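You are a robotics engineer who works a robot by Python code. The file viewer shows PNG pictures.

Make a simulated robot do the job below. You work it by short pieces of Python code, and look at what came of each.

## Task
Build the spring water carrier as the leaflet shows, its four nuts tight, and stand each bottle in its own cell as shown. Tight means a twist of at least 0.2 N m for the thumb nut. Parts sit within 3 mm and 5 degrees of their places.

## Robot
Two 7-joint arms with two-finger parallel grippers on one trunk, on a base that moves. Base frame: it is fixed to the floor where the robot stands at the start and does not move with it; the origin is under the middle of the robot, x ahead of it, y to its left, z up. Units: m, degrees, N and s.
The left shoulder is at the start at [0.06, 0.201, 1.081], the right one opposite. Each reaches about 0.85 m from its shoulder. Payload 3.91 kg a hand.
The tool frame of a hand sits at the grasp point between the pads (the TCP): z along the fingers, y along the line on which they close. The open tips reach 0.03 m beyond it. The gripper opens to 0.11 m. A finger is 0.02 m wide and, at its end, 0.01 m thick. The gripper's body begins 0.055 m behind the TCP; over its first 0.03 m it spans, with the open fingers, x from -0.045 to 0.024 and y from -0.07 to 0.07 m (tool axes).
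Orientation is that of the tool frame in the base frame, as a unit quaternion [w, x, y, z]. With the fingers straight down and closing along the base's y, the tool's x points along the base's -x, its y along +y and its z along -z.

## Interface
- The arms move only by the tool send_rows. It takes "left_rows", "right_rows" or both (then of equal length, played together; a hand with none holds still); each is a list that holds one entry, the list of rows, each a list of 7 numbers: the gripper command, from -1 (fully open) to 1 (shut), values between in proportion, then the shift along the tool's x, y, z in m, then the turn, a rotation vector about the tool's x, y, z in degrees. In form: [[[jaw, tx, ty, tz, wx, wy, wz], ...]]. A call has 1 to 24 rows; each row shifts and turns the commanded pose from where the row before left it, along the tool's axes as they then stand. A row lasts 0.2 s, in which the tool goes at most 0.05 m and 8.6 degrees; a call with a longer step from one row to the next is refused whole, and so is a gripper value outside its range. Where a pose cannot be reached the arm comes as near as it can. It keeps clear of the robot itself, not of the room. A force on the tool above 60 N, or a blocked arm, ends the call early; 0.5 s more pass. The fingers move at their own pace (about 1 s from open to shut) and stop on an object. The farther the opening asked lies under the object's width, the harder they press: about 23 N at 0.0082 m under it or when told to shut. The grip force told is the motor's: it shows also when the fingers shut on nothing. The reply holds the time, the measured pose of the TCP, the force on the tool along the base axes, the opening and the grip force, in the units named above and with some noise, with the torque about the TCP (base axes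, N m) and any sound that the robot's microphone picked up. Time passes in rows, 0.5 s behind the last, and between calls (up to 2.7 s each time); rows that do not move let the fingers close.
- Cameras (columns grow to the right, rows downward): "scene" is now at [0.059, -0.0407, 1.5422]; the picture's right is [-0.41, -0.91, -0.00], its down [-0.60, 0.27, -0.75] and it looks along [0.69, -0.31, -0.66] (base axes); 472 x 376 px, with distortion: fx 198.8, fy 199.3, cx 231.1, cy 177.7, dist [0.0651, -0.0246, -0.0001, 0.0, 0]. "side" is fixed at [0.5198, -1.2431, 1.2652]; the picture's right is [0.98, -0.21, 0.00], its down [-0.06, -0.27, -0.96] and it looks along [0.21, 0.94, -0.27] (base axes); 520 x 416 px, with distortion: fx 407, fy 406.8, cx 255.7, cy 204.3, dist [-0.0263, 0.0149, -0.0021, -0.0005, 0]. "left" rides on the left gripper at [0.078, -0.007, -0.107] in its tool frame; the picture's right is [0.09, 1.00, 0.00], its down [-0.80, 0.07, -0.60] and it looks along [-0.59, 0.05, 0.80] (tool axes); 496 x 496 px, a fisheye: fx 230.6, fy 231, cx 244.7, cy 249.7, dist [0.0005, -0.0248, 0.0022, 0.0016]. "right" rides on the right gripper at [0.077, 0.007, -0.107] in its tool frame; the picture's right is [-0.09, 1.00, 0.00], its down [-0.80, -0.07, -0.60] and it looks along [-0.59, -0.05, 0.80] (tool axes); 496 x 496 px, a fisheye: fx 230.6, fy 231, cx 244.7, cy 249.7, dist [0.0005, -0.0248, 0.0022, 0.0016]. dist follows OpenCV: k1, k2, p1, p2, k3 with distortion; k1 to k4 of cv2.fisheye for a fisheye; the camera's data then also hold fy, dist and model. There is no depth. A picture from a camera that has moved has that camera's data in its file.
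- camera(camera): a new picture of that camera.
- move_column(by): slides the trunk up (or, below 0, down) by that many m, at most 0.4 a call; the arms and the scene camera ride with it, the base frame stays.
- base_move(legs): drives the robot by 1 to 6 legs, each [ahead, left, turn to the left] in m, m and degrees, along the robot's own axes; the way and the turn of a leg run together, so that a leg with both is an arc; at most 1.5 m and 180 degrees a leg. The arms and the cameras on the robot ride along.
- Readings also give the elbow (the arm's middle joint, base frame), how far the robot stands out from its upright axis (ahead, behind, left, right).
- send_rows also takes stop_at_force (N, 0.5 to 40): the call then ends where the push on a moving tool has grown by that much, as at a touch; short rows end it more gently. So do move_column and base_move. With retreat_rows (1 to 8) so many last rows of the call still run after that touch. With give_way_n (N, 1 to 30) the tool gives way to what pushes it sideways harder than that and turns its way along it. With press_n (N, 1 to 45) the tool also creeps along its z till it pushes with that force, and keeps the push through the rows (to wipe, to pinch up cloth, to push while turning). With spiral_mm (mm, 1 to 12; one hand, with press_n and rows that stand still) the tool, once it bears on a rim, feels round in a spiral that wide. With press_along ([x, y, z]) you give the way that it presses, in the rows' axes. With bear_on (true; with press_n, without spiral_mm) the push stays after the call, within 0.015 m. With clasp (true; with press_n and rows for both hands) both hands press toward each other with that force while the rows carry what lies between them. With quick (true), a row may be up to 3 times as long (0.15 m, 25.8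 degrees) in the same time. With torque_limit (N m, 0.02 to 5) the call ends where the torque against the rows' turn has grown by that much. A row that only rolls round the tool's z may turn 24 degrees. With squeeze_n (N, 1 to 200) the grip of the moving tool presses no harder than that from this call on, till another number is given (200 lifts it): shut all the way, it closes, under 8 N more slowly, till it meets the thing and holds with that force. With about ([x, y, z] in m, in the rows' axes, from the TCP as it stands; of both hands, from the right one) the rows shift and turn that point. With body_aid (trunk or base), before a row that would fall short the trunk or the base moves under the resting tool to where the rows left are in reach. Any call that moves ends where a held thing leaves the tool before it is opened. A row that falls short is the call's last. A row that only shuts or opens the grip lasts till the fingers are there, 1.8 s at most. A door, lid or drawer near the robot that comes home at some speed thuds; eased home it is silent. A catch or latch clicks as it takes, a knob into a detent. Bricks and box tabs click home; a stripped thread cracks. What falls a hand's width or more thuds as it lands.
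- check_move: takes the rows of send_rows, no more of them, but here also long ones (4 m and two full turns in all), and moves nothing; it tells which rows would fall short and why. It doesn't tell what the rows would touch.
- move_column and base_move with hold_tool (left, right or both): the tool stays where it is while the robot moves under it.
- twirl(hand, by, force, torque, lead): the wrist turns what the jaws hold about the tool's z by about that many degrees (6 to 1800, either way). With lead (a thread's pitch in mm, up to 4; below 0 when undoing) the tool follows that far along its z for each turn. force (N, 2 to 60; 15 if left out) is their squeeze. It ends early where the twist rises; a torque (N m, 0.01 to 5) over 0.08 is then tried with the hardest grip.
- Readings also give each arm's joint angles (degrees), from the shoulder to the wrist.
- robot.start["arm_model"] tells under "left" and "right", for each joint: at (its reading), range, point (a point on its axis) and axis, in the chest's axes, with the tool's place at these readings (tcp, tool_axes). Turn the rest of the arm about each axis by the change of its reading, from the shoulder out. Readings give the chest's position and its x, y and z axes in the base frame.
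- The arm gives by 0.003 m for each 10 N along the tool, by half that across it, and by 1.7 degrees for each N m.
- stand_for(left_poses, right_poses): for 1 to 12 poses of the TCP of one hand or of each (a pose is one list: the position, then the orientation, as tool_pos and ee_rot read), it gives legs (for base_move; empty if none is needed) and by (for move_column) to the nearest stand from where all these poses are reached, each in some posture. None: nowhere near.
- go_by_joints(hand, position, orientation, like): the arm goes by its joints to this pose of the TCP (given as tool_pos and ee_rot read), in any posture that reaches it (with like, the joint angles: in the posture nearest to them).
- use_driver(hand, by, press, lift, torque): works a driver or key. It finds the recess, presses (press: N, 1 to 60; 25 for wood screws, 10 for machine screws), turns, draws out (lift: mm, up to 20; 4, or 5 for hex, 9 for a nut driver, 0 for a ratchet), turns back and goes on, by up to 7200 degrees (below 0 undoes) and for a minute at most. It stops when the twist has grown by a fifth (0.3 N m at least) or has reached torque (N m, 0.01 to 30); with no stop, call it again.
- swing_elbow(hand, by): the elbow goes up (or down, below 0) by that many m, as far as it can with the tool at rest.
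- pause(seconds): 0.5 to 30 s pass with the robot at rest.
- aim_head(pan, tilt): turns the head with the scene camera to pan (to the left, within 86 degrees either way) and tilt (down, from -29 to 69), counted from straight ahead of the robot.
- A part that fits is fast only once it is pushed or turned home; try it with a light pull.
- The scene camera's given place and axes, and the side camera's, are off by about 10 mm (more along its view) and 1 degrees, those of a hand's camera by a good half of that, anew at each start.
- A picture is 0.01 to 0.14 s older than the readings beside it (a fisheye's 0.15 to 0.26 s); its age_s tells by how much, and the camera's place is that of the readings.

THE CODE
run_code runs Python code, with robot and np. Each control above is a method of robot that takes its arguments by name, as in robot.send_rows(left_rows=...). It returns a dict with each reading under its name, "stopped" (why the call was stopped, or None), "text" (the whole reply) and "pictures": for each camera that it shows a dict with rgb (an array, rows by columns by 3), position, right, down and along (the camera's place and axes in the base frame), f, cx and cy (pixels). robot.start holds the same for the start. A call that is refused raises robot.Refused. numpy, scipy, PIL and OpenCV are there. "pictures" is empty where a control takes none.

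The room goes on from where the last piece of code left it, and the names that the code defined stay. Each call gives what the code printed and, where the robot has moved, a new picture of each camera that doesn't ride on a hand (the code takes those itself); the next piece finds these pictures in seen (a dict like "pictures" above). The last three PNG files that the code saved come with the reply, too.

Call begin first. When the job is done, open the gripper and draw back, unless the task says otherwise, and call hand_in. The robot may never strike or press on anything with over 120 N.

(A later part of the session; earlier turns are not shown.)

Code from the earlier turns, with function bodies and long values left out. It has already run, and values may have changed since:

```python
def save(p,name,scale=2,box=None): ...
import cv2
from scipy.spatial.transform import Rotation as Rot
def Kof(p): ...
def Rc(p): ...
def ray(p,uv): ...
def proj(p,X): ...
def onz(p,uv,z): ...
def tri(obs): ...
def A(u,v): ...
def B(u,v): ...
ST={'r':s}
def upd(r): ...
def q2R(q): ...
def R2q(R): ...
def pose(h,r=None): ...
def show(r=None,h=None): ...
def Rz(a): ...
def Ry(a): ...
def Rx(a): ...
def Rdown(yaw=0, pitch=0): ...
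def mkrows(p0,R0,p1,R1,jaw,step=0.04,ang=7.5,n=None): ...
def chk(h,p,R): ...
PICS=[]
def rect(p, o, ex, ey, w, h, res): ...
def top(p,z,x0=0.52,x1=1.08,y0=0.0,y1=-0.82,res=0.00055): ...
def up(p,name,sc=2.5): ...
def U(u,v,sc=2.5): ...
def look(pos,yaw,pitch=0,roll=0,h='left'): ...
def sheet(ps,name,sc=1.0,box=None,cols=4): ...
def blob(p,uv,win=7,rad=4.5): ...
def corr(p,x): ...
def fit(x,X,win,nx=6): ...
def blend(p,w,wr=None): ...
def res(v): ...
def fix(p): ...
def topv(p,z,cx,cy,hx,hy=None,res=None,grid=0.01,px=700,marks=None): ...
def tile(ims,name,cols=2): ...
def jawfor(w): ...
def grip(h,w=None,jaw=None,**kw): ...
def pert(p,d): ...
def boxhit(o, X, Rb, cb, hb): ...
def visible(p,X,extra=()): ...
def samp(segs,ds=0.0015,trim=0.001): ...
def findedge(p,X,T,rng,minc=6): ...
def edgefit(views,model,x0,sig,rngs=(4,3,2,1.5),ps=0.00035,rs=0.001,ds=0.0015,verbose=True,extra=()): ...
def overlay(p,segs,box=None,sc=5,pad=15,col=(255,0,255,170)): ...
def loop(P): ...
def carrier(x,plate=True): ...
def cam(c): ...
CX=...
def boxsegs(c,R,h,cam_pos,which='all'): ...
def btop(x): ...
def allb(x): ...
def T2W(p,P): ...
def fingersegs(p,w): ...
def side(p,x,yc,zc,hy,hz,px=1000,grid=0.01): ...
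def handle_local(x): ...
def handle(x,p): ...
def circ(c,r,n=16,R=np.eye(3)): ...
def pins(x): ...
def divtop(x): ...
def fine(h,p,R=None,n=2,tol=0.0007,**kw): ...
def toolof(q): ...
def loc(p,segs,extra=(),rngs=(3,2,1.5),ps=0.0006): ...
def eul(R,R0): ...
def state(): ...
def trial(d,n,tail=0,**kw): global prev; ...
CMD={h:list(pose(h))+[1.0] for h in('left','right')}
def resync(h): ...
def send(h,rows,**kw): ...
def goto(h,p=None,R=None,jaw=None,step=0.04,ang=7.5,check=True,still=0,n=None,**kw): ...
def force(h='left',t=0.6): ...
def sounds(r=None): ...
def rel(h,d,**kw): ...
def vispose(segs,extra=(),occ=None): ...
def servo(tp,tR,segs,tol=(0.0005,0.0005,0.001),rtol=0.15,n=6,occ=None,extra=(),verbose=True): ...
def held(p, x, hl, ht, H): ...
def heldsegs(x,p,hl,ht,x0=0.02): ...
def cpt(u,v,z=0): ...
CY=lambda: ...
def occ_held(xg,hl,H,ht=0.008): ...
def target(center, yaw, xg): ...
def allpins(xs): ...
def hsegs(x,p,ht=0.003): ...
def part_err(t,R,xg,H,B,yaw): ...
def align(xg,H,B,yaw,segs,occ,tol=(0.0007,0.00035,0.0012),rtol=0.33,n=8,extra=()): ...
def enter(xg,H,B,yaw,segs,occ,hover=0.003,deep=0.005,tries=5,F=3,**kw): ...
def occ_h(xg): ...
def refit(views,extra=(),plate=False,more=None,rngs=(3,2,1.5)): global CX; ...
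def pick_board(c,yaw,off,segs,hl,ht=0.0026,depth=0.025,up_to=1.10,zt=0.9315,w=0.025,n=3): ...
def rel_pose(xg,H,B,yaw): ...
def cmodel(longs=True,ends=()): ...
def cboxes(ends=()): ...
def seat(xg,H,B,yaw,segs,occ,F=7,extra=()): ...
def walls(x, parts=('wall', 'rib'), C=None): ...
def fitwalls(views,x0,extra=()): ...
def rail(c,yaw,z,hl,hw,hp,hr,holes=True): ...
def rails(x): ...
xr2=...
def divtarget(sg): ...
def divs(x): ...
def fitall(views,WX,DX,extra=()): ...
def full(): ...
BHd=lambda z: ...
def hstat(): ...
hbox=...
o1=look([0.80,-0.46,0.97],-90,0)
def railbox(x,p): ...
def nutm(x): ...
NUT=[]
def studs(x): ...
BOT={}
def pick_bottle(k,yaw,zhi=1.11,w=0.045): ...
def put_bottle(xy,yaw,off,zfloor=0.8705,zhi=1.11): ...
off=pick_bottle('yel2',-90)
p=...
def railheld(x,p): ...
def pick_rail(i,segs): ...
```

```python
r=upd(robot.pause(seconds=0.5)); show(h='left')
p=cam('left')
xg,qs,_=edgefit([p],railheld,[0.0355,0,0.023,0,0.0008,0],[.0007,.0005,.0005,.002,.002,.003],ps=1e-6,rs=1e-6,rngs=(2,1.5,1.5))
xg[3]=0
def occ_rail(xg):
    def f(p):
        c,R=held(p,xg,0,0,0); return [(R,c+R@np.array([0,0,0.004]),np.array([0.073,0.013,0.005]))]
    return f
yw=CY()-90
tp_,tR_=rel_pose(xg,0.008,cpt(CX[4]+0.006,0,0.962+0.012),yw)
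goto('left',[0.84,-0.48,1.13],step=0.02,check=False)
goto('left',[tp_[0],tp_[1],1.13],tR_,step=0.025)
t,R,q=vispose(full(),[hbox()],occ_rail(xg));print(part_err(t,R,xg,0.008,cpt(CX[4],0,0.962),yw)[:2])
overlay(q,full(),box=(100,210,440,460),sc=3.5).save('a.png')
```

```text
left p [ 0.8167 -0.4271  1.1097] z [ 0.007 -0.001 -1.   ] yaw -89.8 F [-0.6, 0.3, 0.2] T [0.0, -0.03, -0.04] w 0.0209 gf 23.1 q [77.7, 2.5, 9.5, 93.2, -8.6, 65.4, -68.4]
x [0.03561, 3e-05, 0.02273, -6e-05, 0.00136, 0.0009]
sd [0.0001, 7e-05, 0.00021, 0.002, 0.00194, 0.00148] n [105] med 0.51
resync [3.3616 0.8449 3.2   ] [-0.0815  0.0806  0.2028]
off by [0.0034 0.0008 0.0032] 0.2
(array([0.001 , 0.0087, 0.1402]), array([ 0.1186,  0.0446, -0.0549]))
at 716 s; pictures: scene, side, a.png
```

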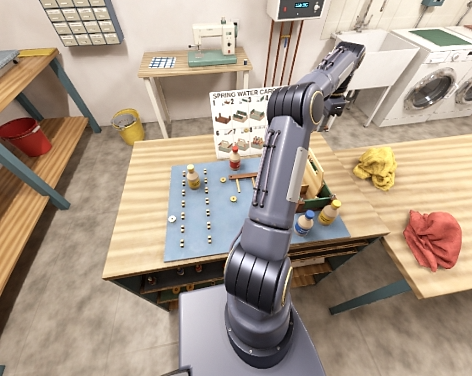

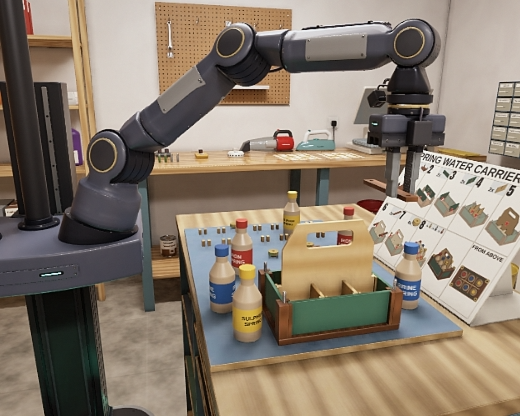

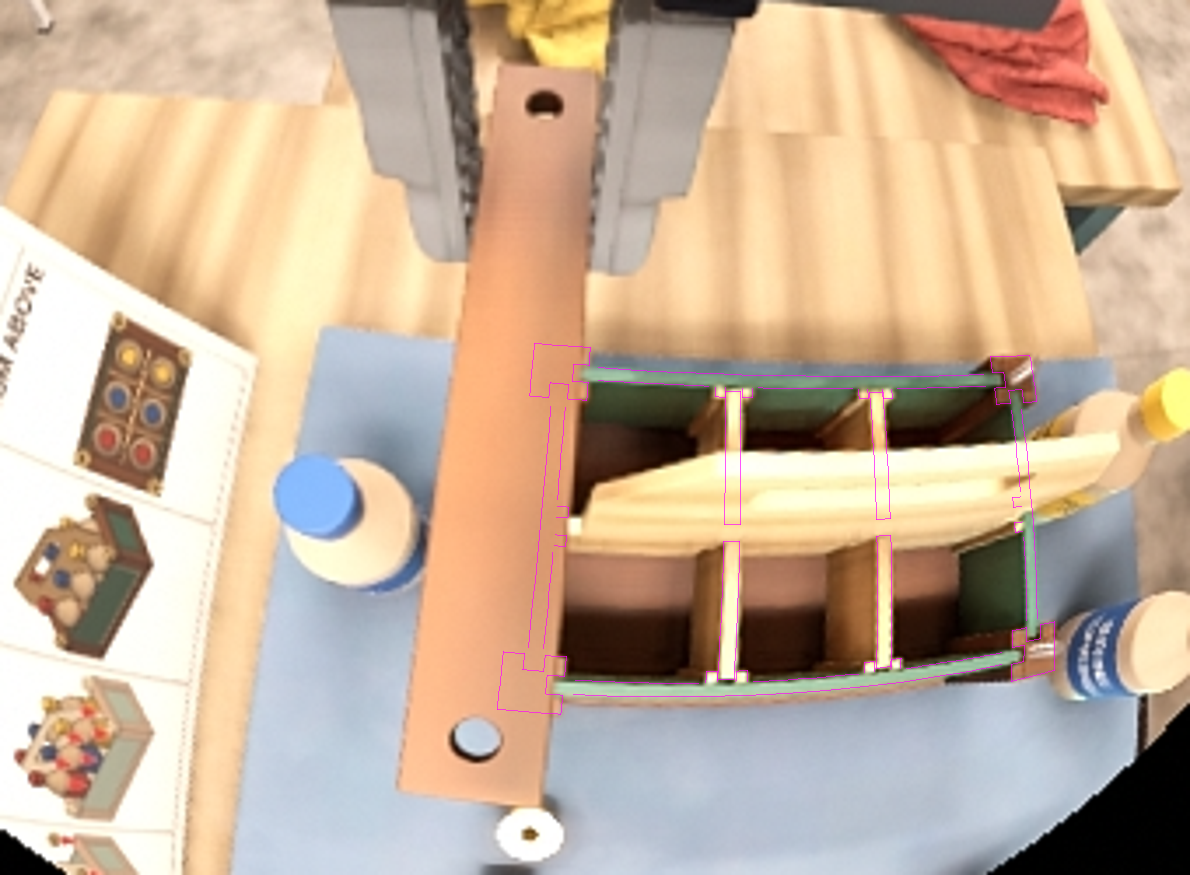

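```python
rel('left',[-0.003,0,-0.128],step=0.005,stop_at_force=3,check=False)
if not ST['r']['stopped']:
    ok,q=align(xg,0.008,cpt(CX[4],0,0.962+0.004),yw,full(),occ_rail(xg),tol=(0.0005,0.0005,0.0015),rtol=0.3,n=6,extra=[hbox()])
    overlay(q,full()+studs([0.962,0.003]),box=(140,210,440,460),sc=4).save('a.png')
```

```text
align [0.39 4.95 8.65] [ 0.1   0.03 -0.04]
  align [ 0.57 -0.2   0.29] [ 0.08 -0.   -0.07]
  align [ 0.52 -0.34 -0.02] [ 0.08 -0.   -0.07]
  align [ 0.52 -0.33  0.01] [ 0.08 -0.   -0.07]
  align [ 0.51 -0.33  0.02] [ 0.08 -0.   -0.07]
  align [-0.52  0.39 -0.48] [ 0.09 -0.02 -0.06]
  align [-0.51  0.43 -0.4 ] [ 0.08 -0.02 -0.06]
at 729 s; pictures: scene, side, a.png
```

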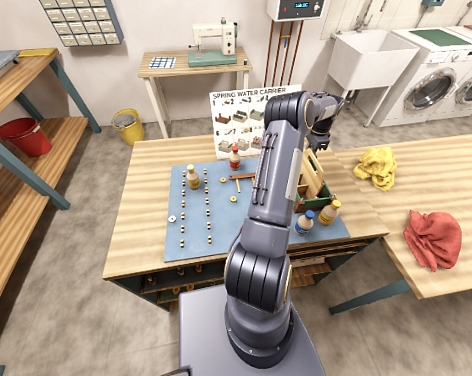

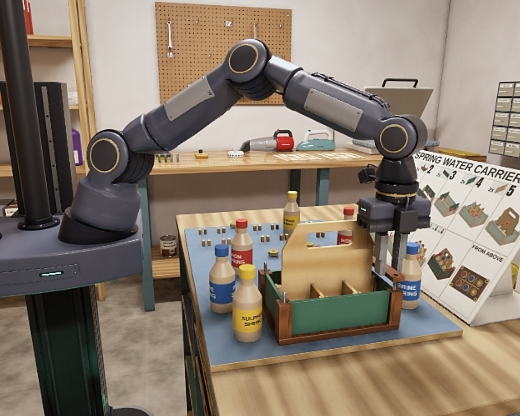

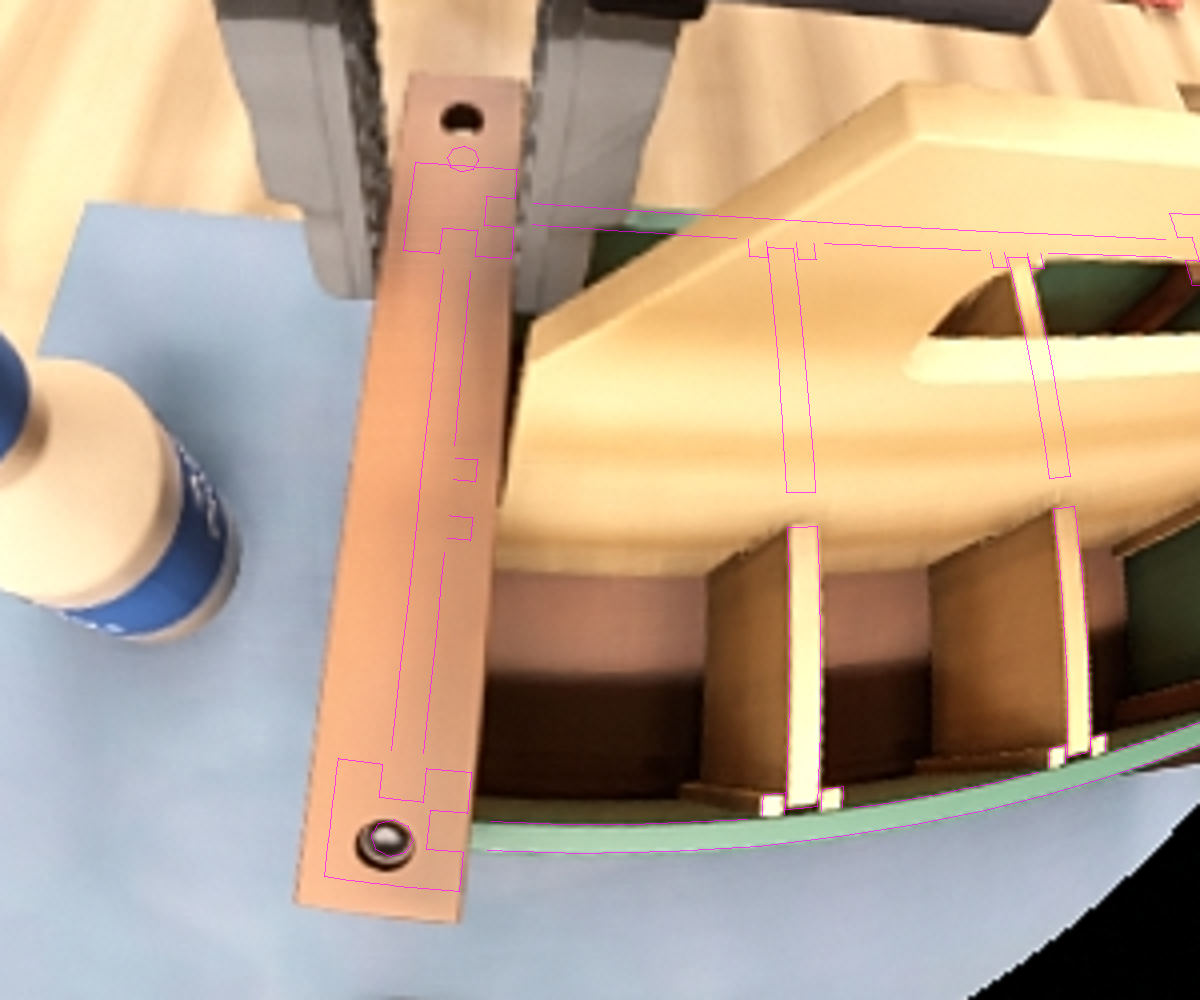

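```python
def rstat(B,yw,name='a.png'):
    f=force(); t,R,q=vispose(full(),[hbox()],occ_rail(xg)); e,er,_=part_err(t,R,xg,0.008,B,yw)
    p=PICS[q['id']]; p['occ']=[]
    x2,_,_=edgefit([p],railheld,xg,[.0007,.0005,.0005,.002,.02,.003],ps=1e-6,rs=1e-6,rngs=(2.5,1.5,1.5),verbose=False)
    print((e*1000).round(2),er.round(2),'F',f,'T',ST['r']['left_ft_torque'],'in hand',((x2-xg)*1000).round(1))
    overlay(q,studs([0.962,0.003]),box=(140,210,440,460),sc=4).save(name)
    return e,x2
rel('left',[0,0.0002,-0.008],n=8,stop_at_force=2.5,check=False)
e,x2=rstat(cpt(CX[4],0,CX[3]),yw)
```

```text
[ 0.35 -0.12 14.44] [ 0.07  0.   -0.02] F [ 0.36 -0.18 -0.15] T [-0.02, 0.01, 0.01] in hand [ 0.1  0.  -0.1 -0.1 -1.1 -1. ]
at 732 s; pictures: scene, side, a.png
```

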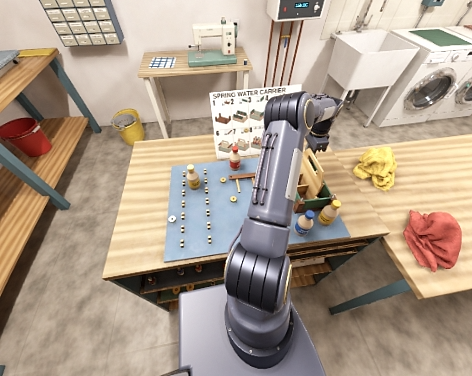

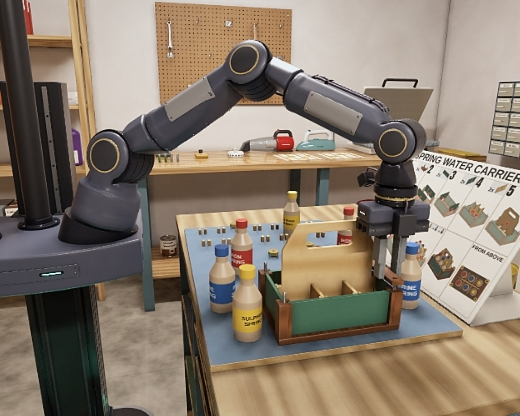

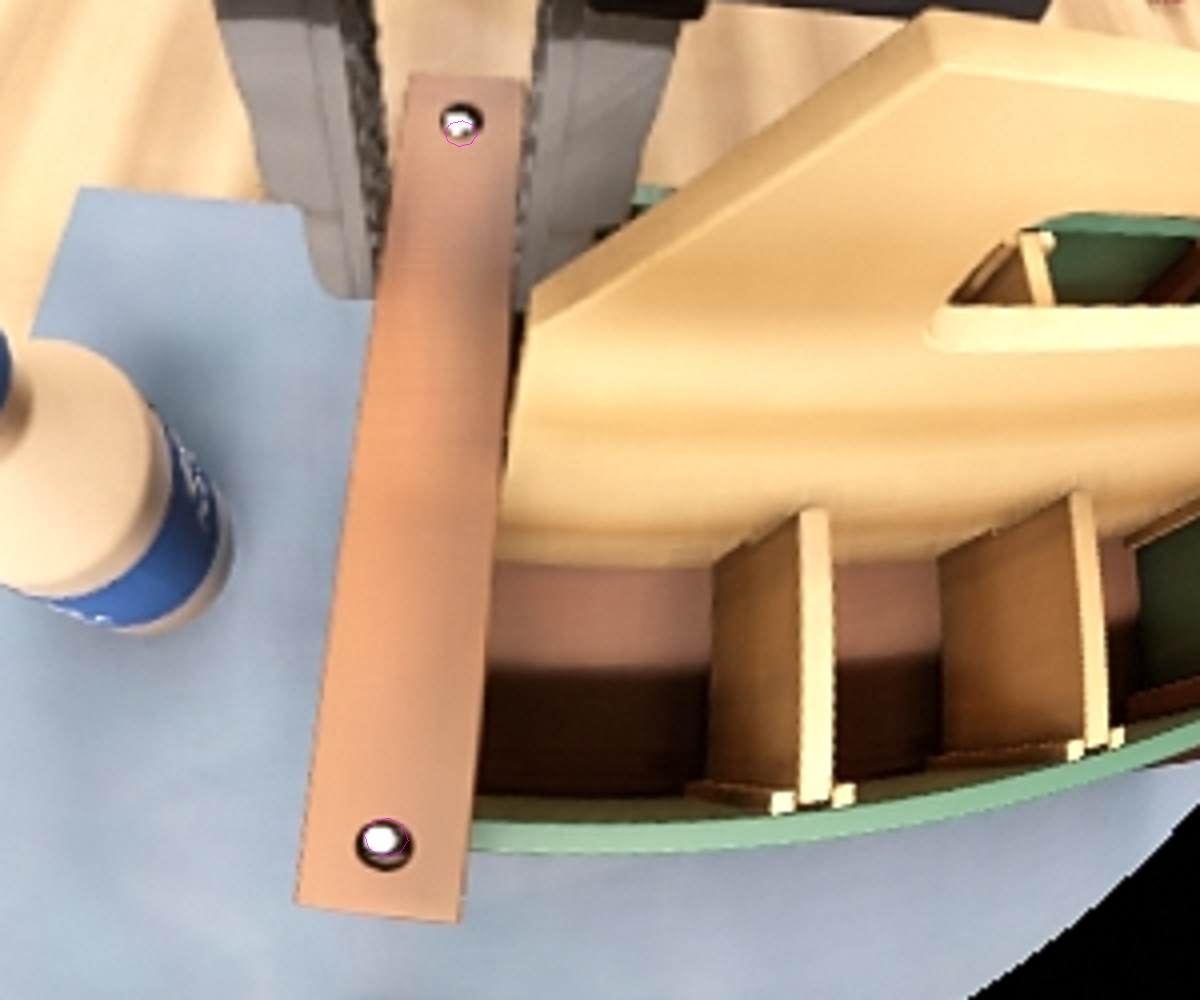

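```python
rel('left',[0,0,-0.0165],step=0.001,stop_at_force=4,check=False)
e,x2=rstat(cpt(CX[4],0,CX[3]),yw,'b.png')
if e[2]<0.0015:
    grip('left',0.031);rel('left',[0,0,0.03],step=0.006,stop_at_force=4,check=False)
    rel('left',[0,0,0.11],step=0.012,check=False)
    p=cam('left');overlay(p,rail(cpt(CX[4],0),CX[2],CX[3]+0.008,*xr2[7:11]),sc=4,pad=30).save('c.png')
    goto('left',[0.87,-0.46,1.11],step=0.03,check=False)
    xg=pick_rail(0,rail(xr2[0:2],xr2[2],*xr2[6:11])+circ(NUT[0][:3],0.013,24)+circ(NUT[2][:3],0.013,24))
```

```text
STOPPED stopped in row 16 (left hand): the force on the tool changed by as much as was asked; the commanded pose now lies on the row's line, as far along as the tool got
[-0.47  0.05  1.67] [ 0.07  0.07 -0.03] F [0.08 0.32 0.87] T [0.02, 0.02, 0.0] in hand [ 0.1  0.   0.3 -0.   5.  -1. ]
at 737 s; pictures: scene, side, b.png
```

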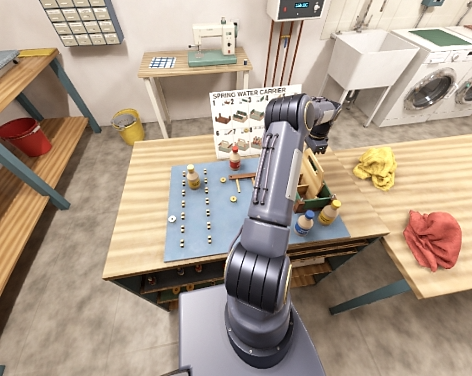

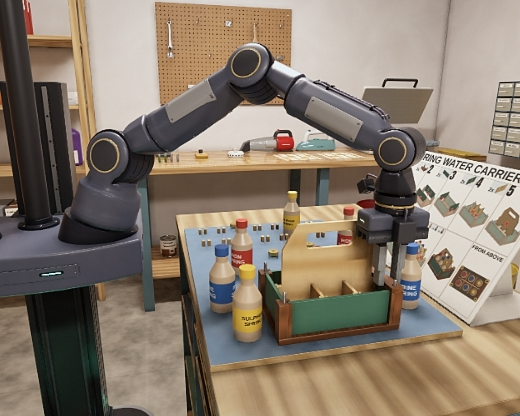

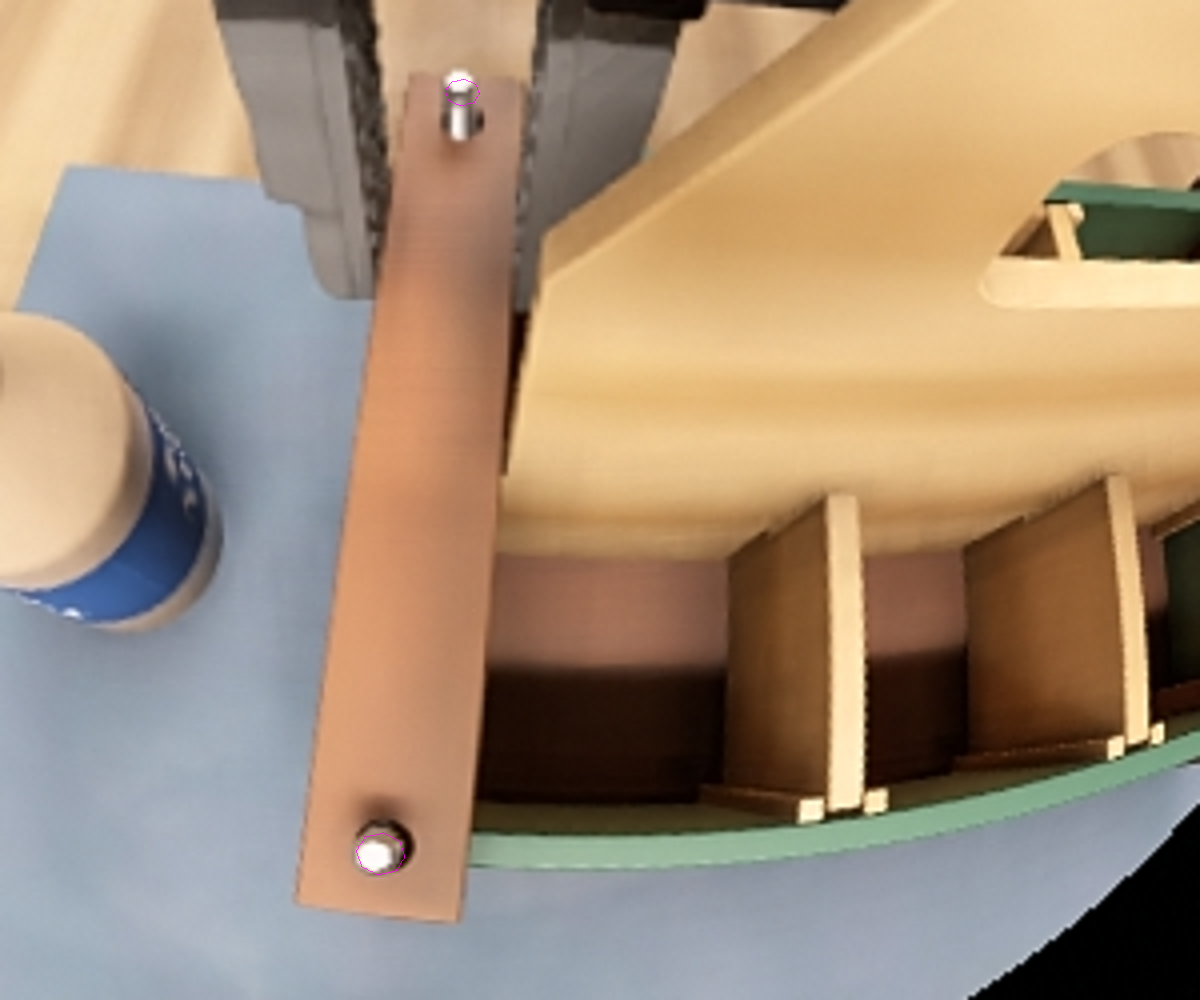

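```python
f0=force();t0=np.array(ST['r']['left_ft_torque'])
rel('left',[0,0,-0.0025],n=4,check=False)
f=force(t=1.0);T=np.mean([upd(robot.pause(seconds=0.5))['left_ft_torque'] for _ in range(5)],0)
print(f,T,'contact offset x,y',-T[1]/f[2],T[0]/f[2],pose('left')[0])
e,x2=rstat(cpt(CX[4],0,CX[3]),yw,'b.png')
save(cam('side'),'a.png',10,(350,250,420,340))
```

```text
[ 0.24 -0.12  4.34] [ 0.052 -0.042 -0.004] contact offset x,y 0.00967741935483871 0.011981566820276499 [ 0.8811 -0.6567  0.9747]
[-0.4   0.09  1.66] [-0.12  0.03 -0.07] F [-0.03  0.04  4.08] T [0.05, -0.05, -0.02] in hand [ 0.1 -0.   0.2 -0.1  4.9 -0.5]
at 743 s; pictures: scene, side, b.png, a.png
```

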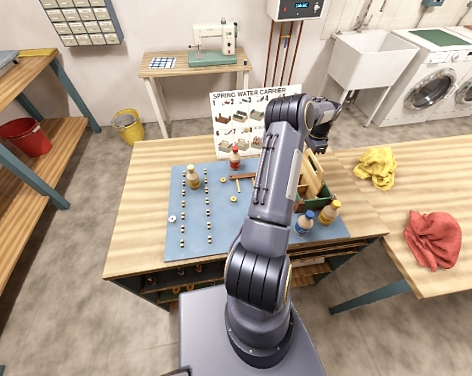

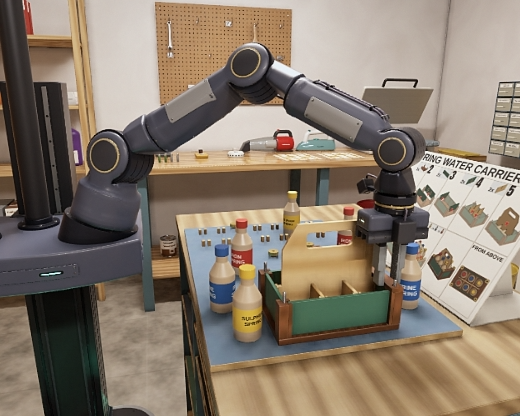

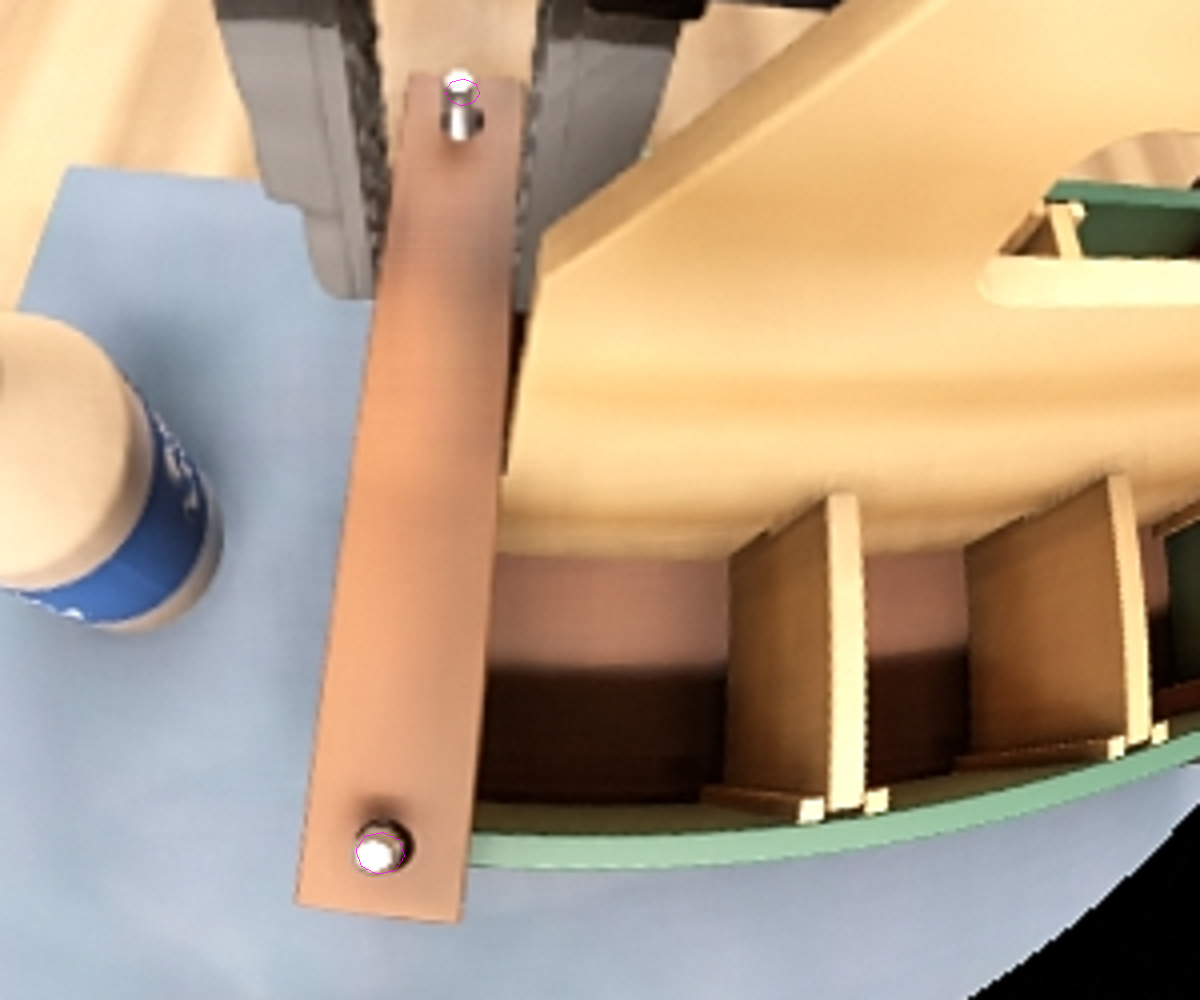

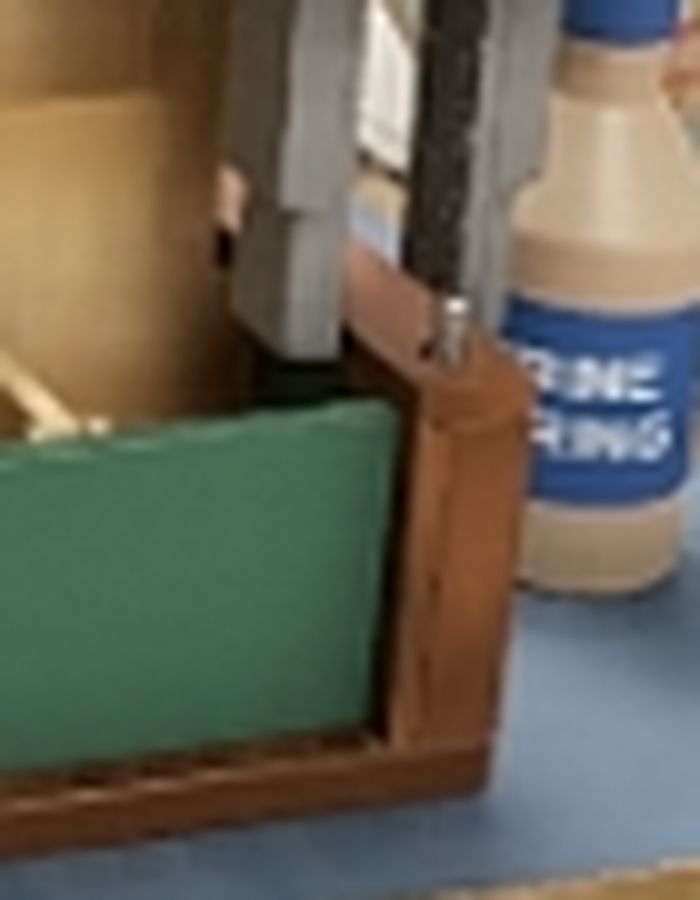

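```python
rel('left',[0,0,0.001],n=2,check=False)
grip('left',0.031);rel('left',[0,0,0.03],step=0.006,stop_at_force=4,check=False)
rel('left',[0,0,0.11],step=0.012,check=False)
upd(robot.pause(seconds=0.5));pR=cam('left');overlay(pR,rail(cpt(CX[4],0),CX[2],CX[3]+0.008,*xr2[7:11]),sc=4,pad=30).save('c.png')
goto('left',[0.87,-0.46,1.11],step=0.03,check=False)
xg=pick_rail(0,rail(xr2[0:2],xr2[2],*xr2[6:11])+circ(NUT[0][:3],0.013,24)+circ(NUT[2][:3],0.013,24))
```

```text
resync [ 3.2  2.4 -1.3] [-0.0249 -0.0253  0.0037]
  servo [-3.54 -1.35  0.44] [-0.   -0.02  0.17]
  servo [-0.32 -0.3   1.07] [-0.01  0.01  0.17]
  servo [ 0.09 -1.55 -0.92] [ 0.1   0.05 -0.03]
  servo [-0.22 -0.21  0.68] [ 0.05  0.1  -0.04]
[-0.02 -0.02  0.02]
at [ 0.2834 -0.1914  0.0188]
[-0.17 -0.26 -0.03]
left p [ 0.8788 -0.4235  0.9118] z [-0.003 -0.    -1.   ] yaw -89.5 F [-0.2, 0.2, 0.1] T [-0.01, 0.02, -0.02] w 0.0207 gf 23.1 q [81.3, 31.2, 9.5, 87.5, -15.3, 43.3, -66.7]
[0.0346 0.     0.0224] [-0.003  -0.0013 -0.001 ]
[ 0.02  0.12 -0.18]
x [0.03483, -0.00021, 0.02122, -0.00016, 0.00614, -0.00086]
sd [0.00015, 8e-05, 0.0003, 0.003, 0.00651, 0.00161] n [105] med 0.48
at 773 s; pictures: scene, side, c.png, a.png
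```

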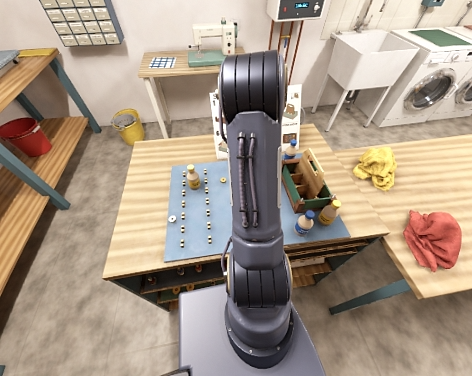

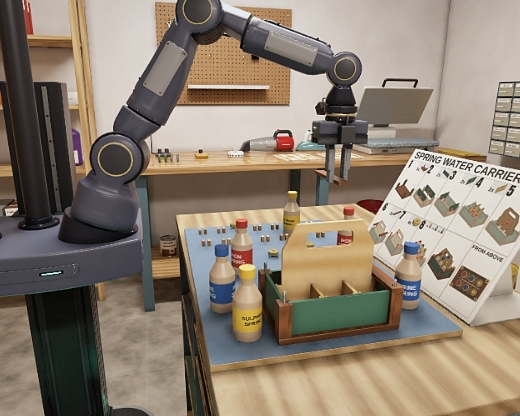

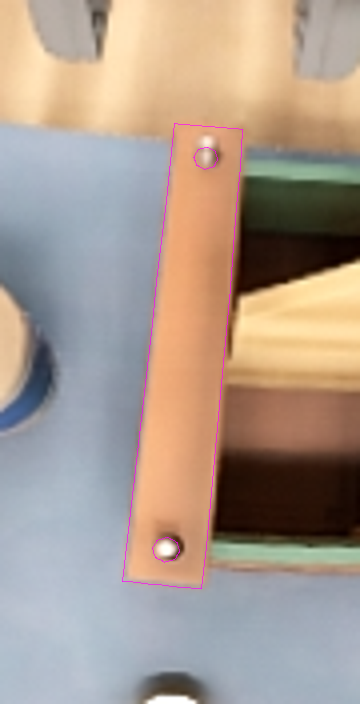

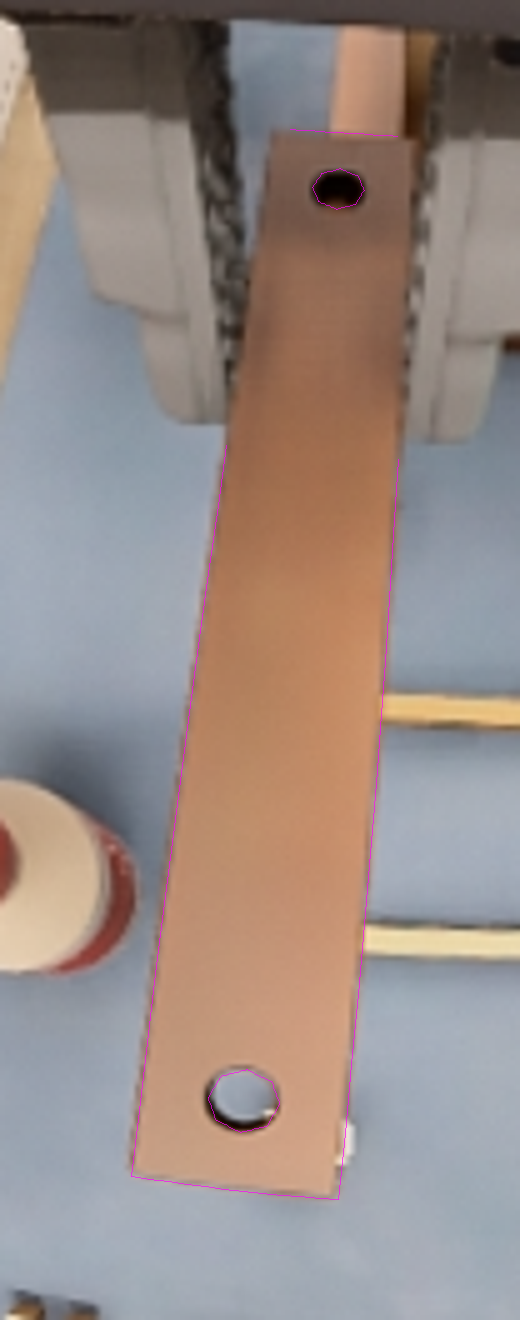

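```python
p=cam('left')
xg,qs,_=edgefit([p],railheld,[0.0347,0,0.0222,0,-0.0013,0],[.0007,.0005,.0005,.002,.002,.003],ps=1e-6,rs=1e-6,rngs=(2,1.5,1.5));xg[3]=0
yw=CY()+90
goto('left',[0.78,-0.45,1.13],Rdown(0),step=0.03,check=False)
tp_,tR_=rel_pose(xg,0.008,cpt(-CX[4]-0.006,0,0.964+0.012),yw)
goto('left',[tp_[0],tp_[1],1.13],tR_,step=0.025);show(h='left')
t,R,q=vispose(full(),[hbox()],occ_rail(xg));e,er,Rt=part_err(t,R,xg,0.008,cpt(-CX[4]-0.006,0,0.964),yw);print(e*1000,er)
overlay(q,full(),box=(100,210,440,460),sc=3.5).save('b.png')
rel('left',-(Rt@[e[0],e[1],0])+[0,0,-0.03],step=0.008,stop_at_force=3,check=False)
rel('left',[0,0,-(e[2]-0.03-0.012)],step=0.005,stop_at_force=3,check=False)
if not ST['r']['stopped']:
    ok,q=align(xg,0.008,cpt(-CX[4],0,0.964+0.003),yw,full(),occ_rail(xg),tol=(0.0006,0.0006,0.0015),rtol=0.3,n=6,extra=[hbox()])
    overlay(q,full()+studs([0.964,0.003]),box=(100,210,440,460),sc=3.5).save('a.png')
```

```text
x [0.03496, -0.00013, 0.02159, -9e-05, -0.00106, 9e-05]
sd [9e-05, 8e-05, 0.00018, 0.002, 0.00193, 0.00162] n [105] med 0.53
left p [ 0.678  -0.5887  1.1315] z [-0.001  0.001 -1.   ] yaw 90.5 F [0.4, -0.3, -0.1] T [0.03, 0.01, 0.0] w 0.0207 gf 23.4 q [53.4, 2.2, 23.7, 99.4, -19.3, 69.5, 153.3]
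[  0.8421  -0.2437 138.0085] [-0.1906 -0.1385  0.2011]
  align [-0.91  7.73  8.36] [-0.18 -0.16  0.23]
  align [-0.29 -0.52  1.93] [-0.18 -0.19  0.18]
  align [ 0.59 -0.72 -0.51] [-0.14 -0.21  0.21]
  align [-0.27  1.12  0.88] [-0.13 -0.17  0.22]
  align [-0.45  1.43 -0.09] [-0.22 -0.21  0.22]
  align [ 0.5   0.32 -0.43] [-0.16 -0.22  0.21]
at 792 s; pictures: scene, side, b.png, a.png
```

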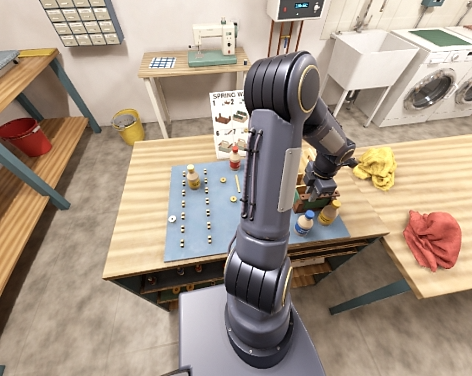

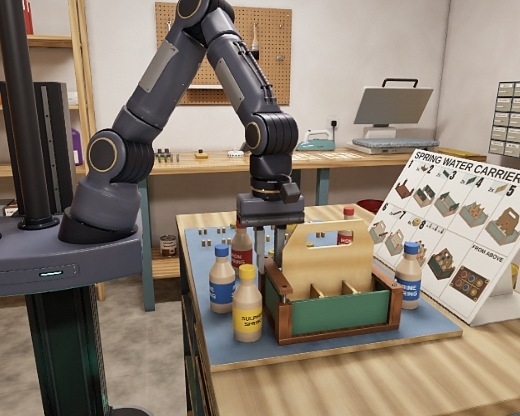

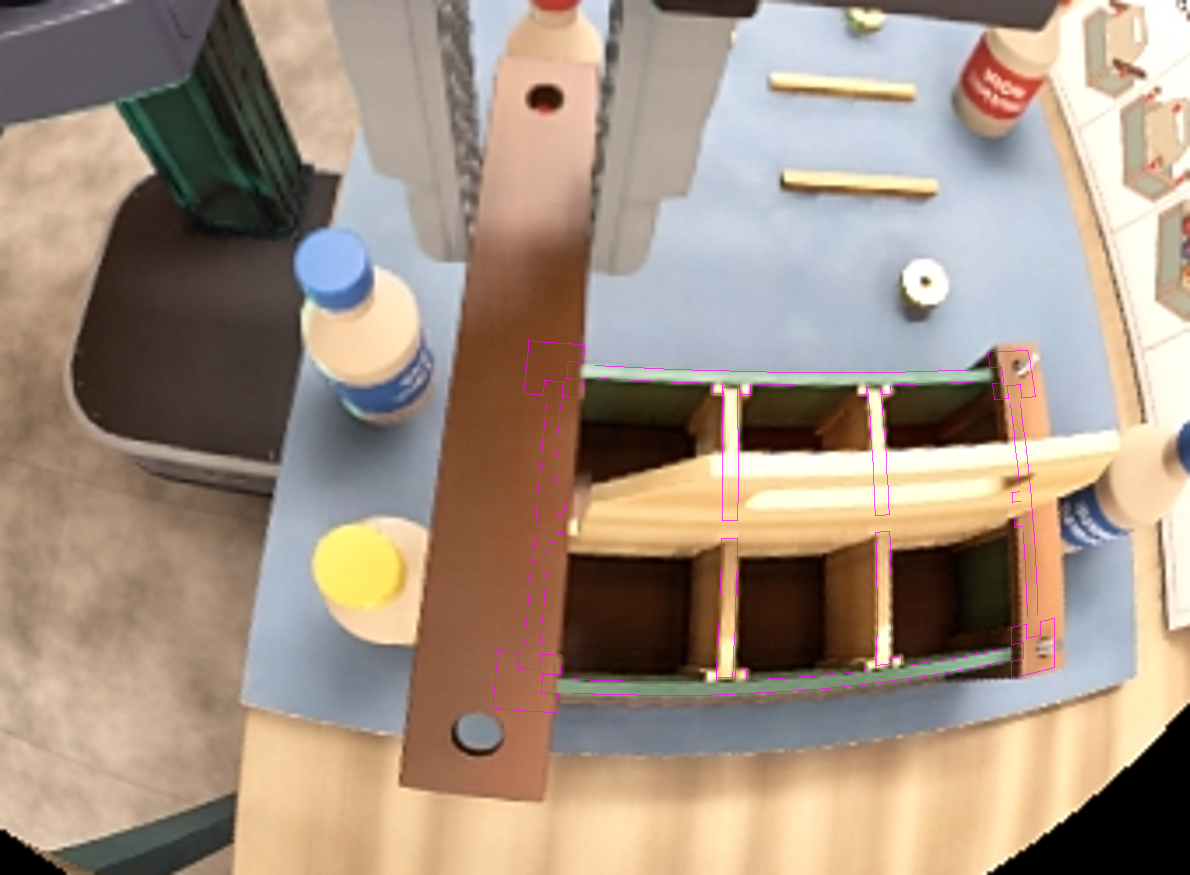

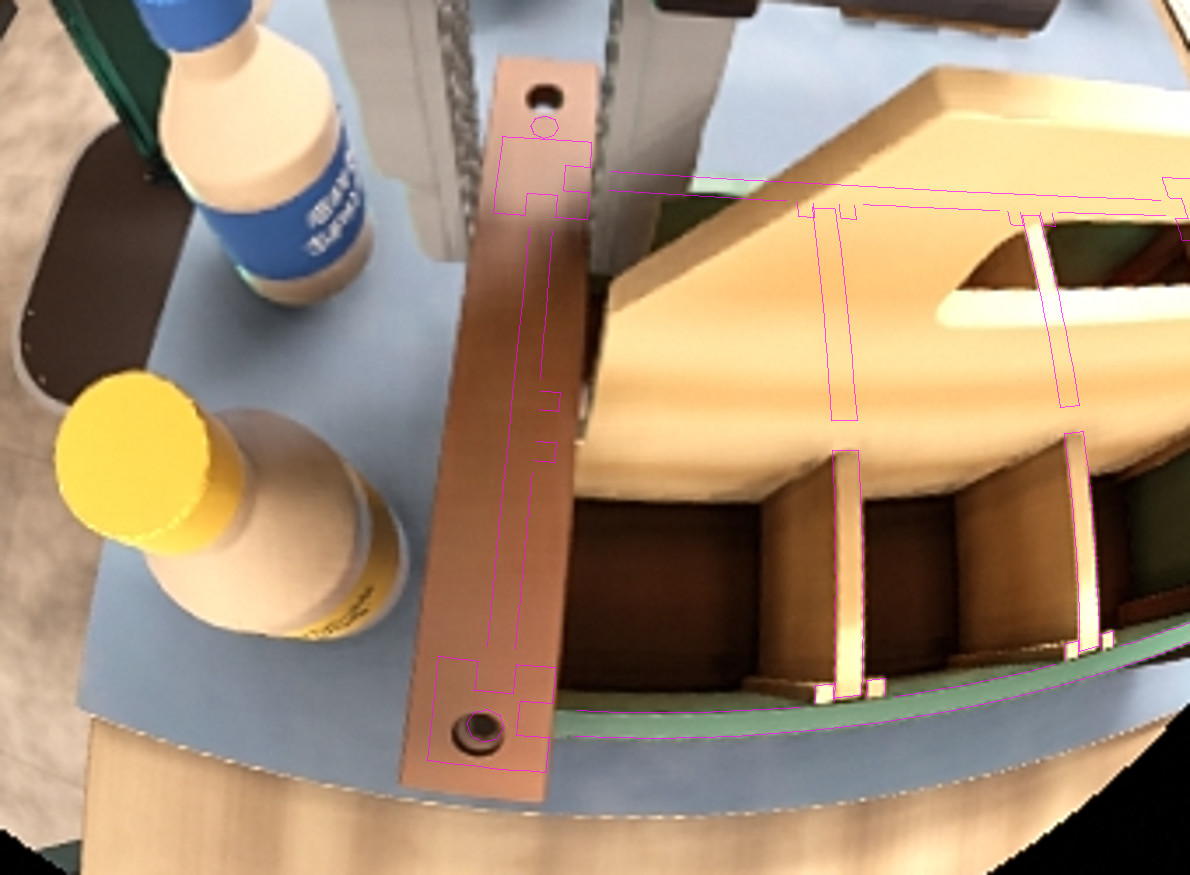

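```python
rel('left',[0.0002,0.0002,-0.008],n=8,stop_at_force=2.5,check=False)
e,x2=rstat(cpt(-CX[4],0,CX[3]),yw)
if e[2]<0.017 and abs(x2[4]-xg[4])<0.015 and not ST['r']['stopped']:
    rel('left',[0,0,-e[2]-0.002],step=0.001,stop_at_force=4,check=False)
    e,x2=rstat(cpt(-CX[4],0,CX[3]),yw,'b.png');print(pose('left')[0][2]-xg[2]-0.008)
    save(cam('side'),'c.png',10,(250,250,320,345))
```

```text
[ 0.44 -0.27 14.33] [-0.18 -0.25  0.22] F [ 0.08 -0.16 -0.16] T [0.01, -0.02, 0.03] in hand [-0.6 -0.  -0.4 -0.1 15.6  2.1]
at 795 s; pictures: scene, side, a.png
```

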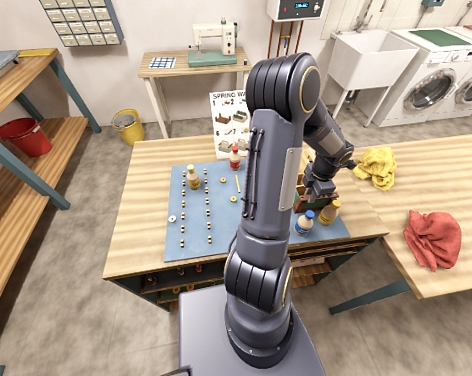

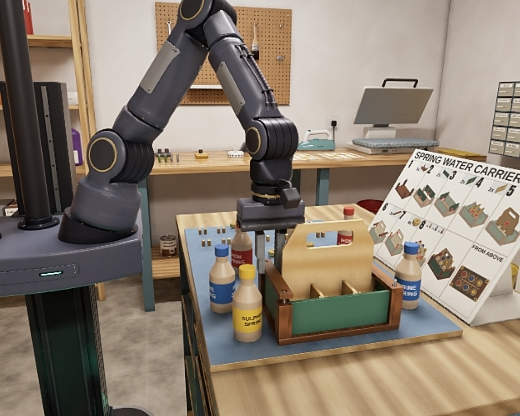

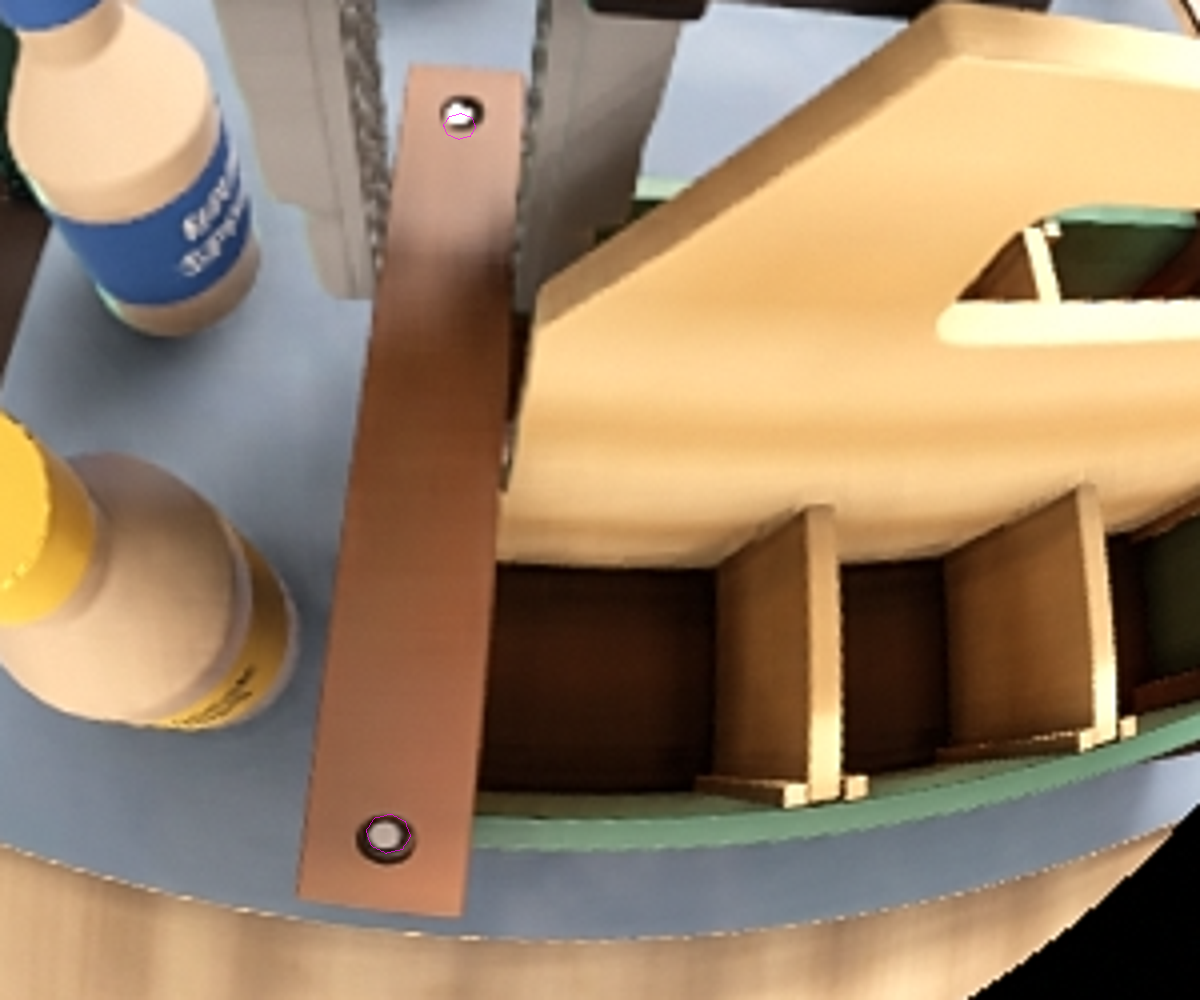

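```python
rel('left',[0,0,-0.016],step=0.001,stop_at_force=4,check=False)
e,x2=rstat(cpt(-CX[4],0,CX[3]),yw,'b.png');print(pose('left')[0][2]-xg[2]-0.008)
save(cam('side'),'c.png',10,(250,250,320,345))
```

```text
STOPPED stopped in row 16 (left hand): the force on the tool changed by as much as was asked; the commanded pose now lies on the row's line, as far along as the tool got
[-0.2  -0.2   2.45] [ 0.2  -0.09  0.03] F [-1.44  0.2  -0.4 ] T [0.01, 0.03, 0.0] in hand [-0.4 -0.1 -0.1 -0.1  9.9  1.5]
0.9459136205500447
at 800 s; pictures: scene, side, b.png, c.png
```

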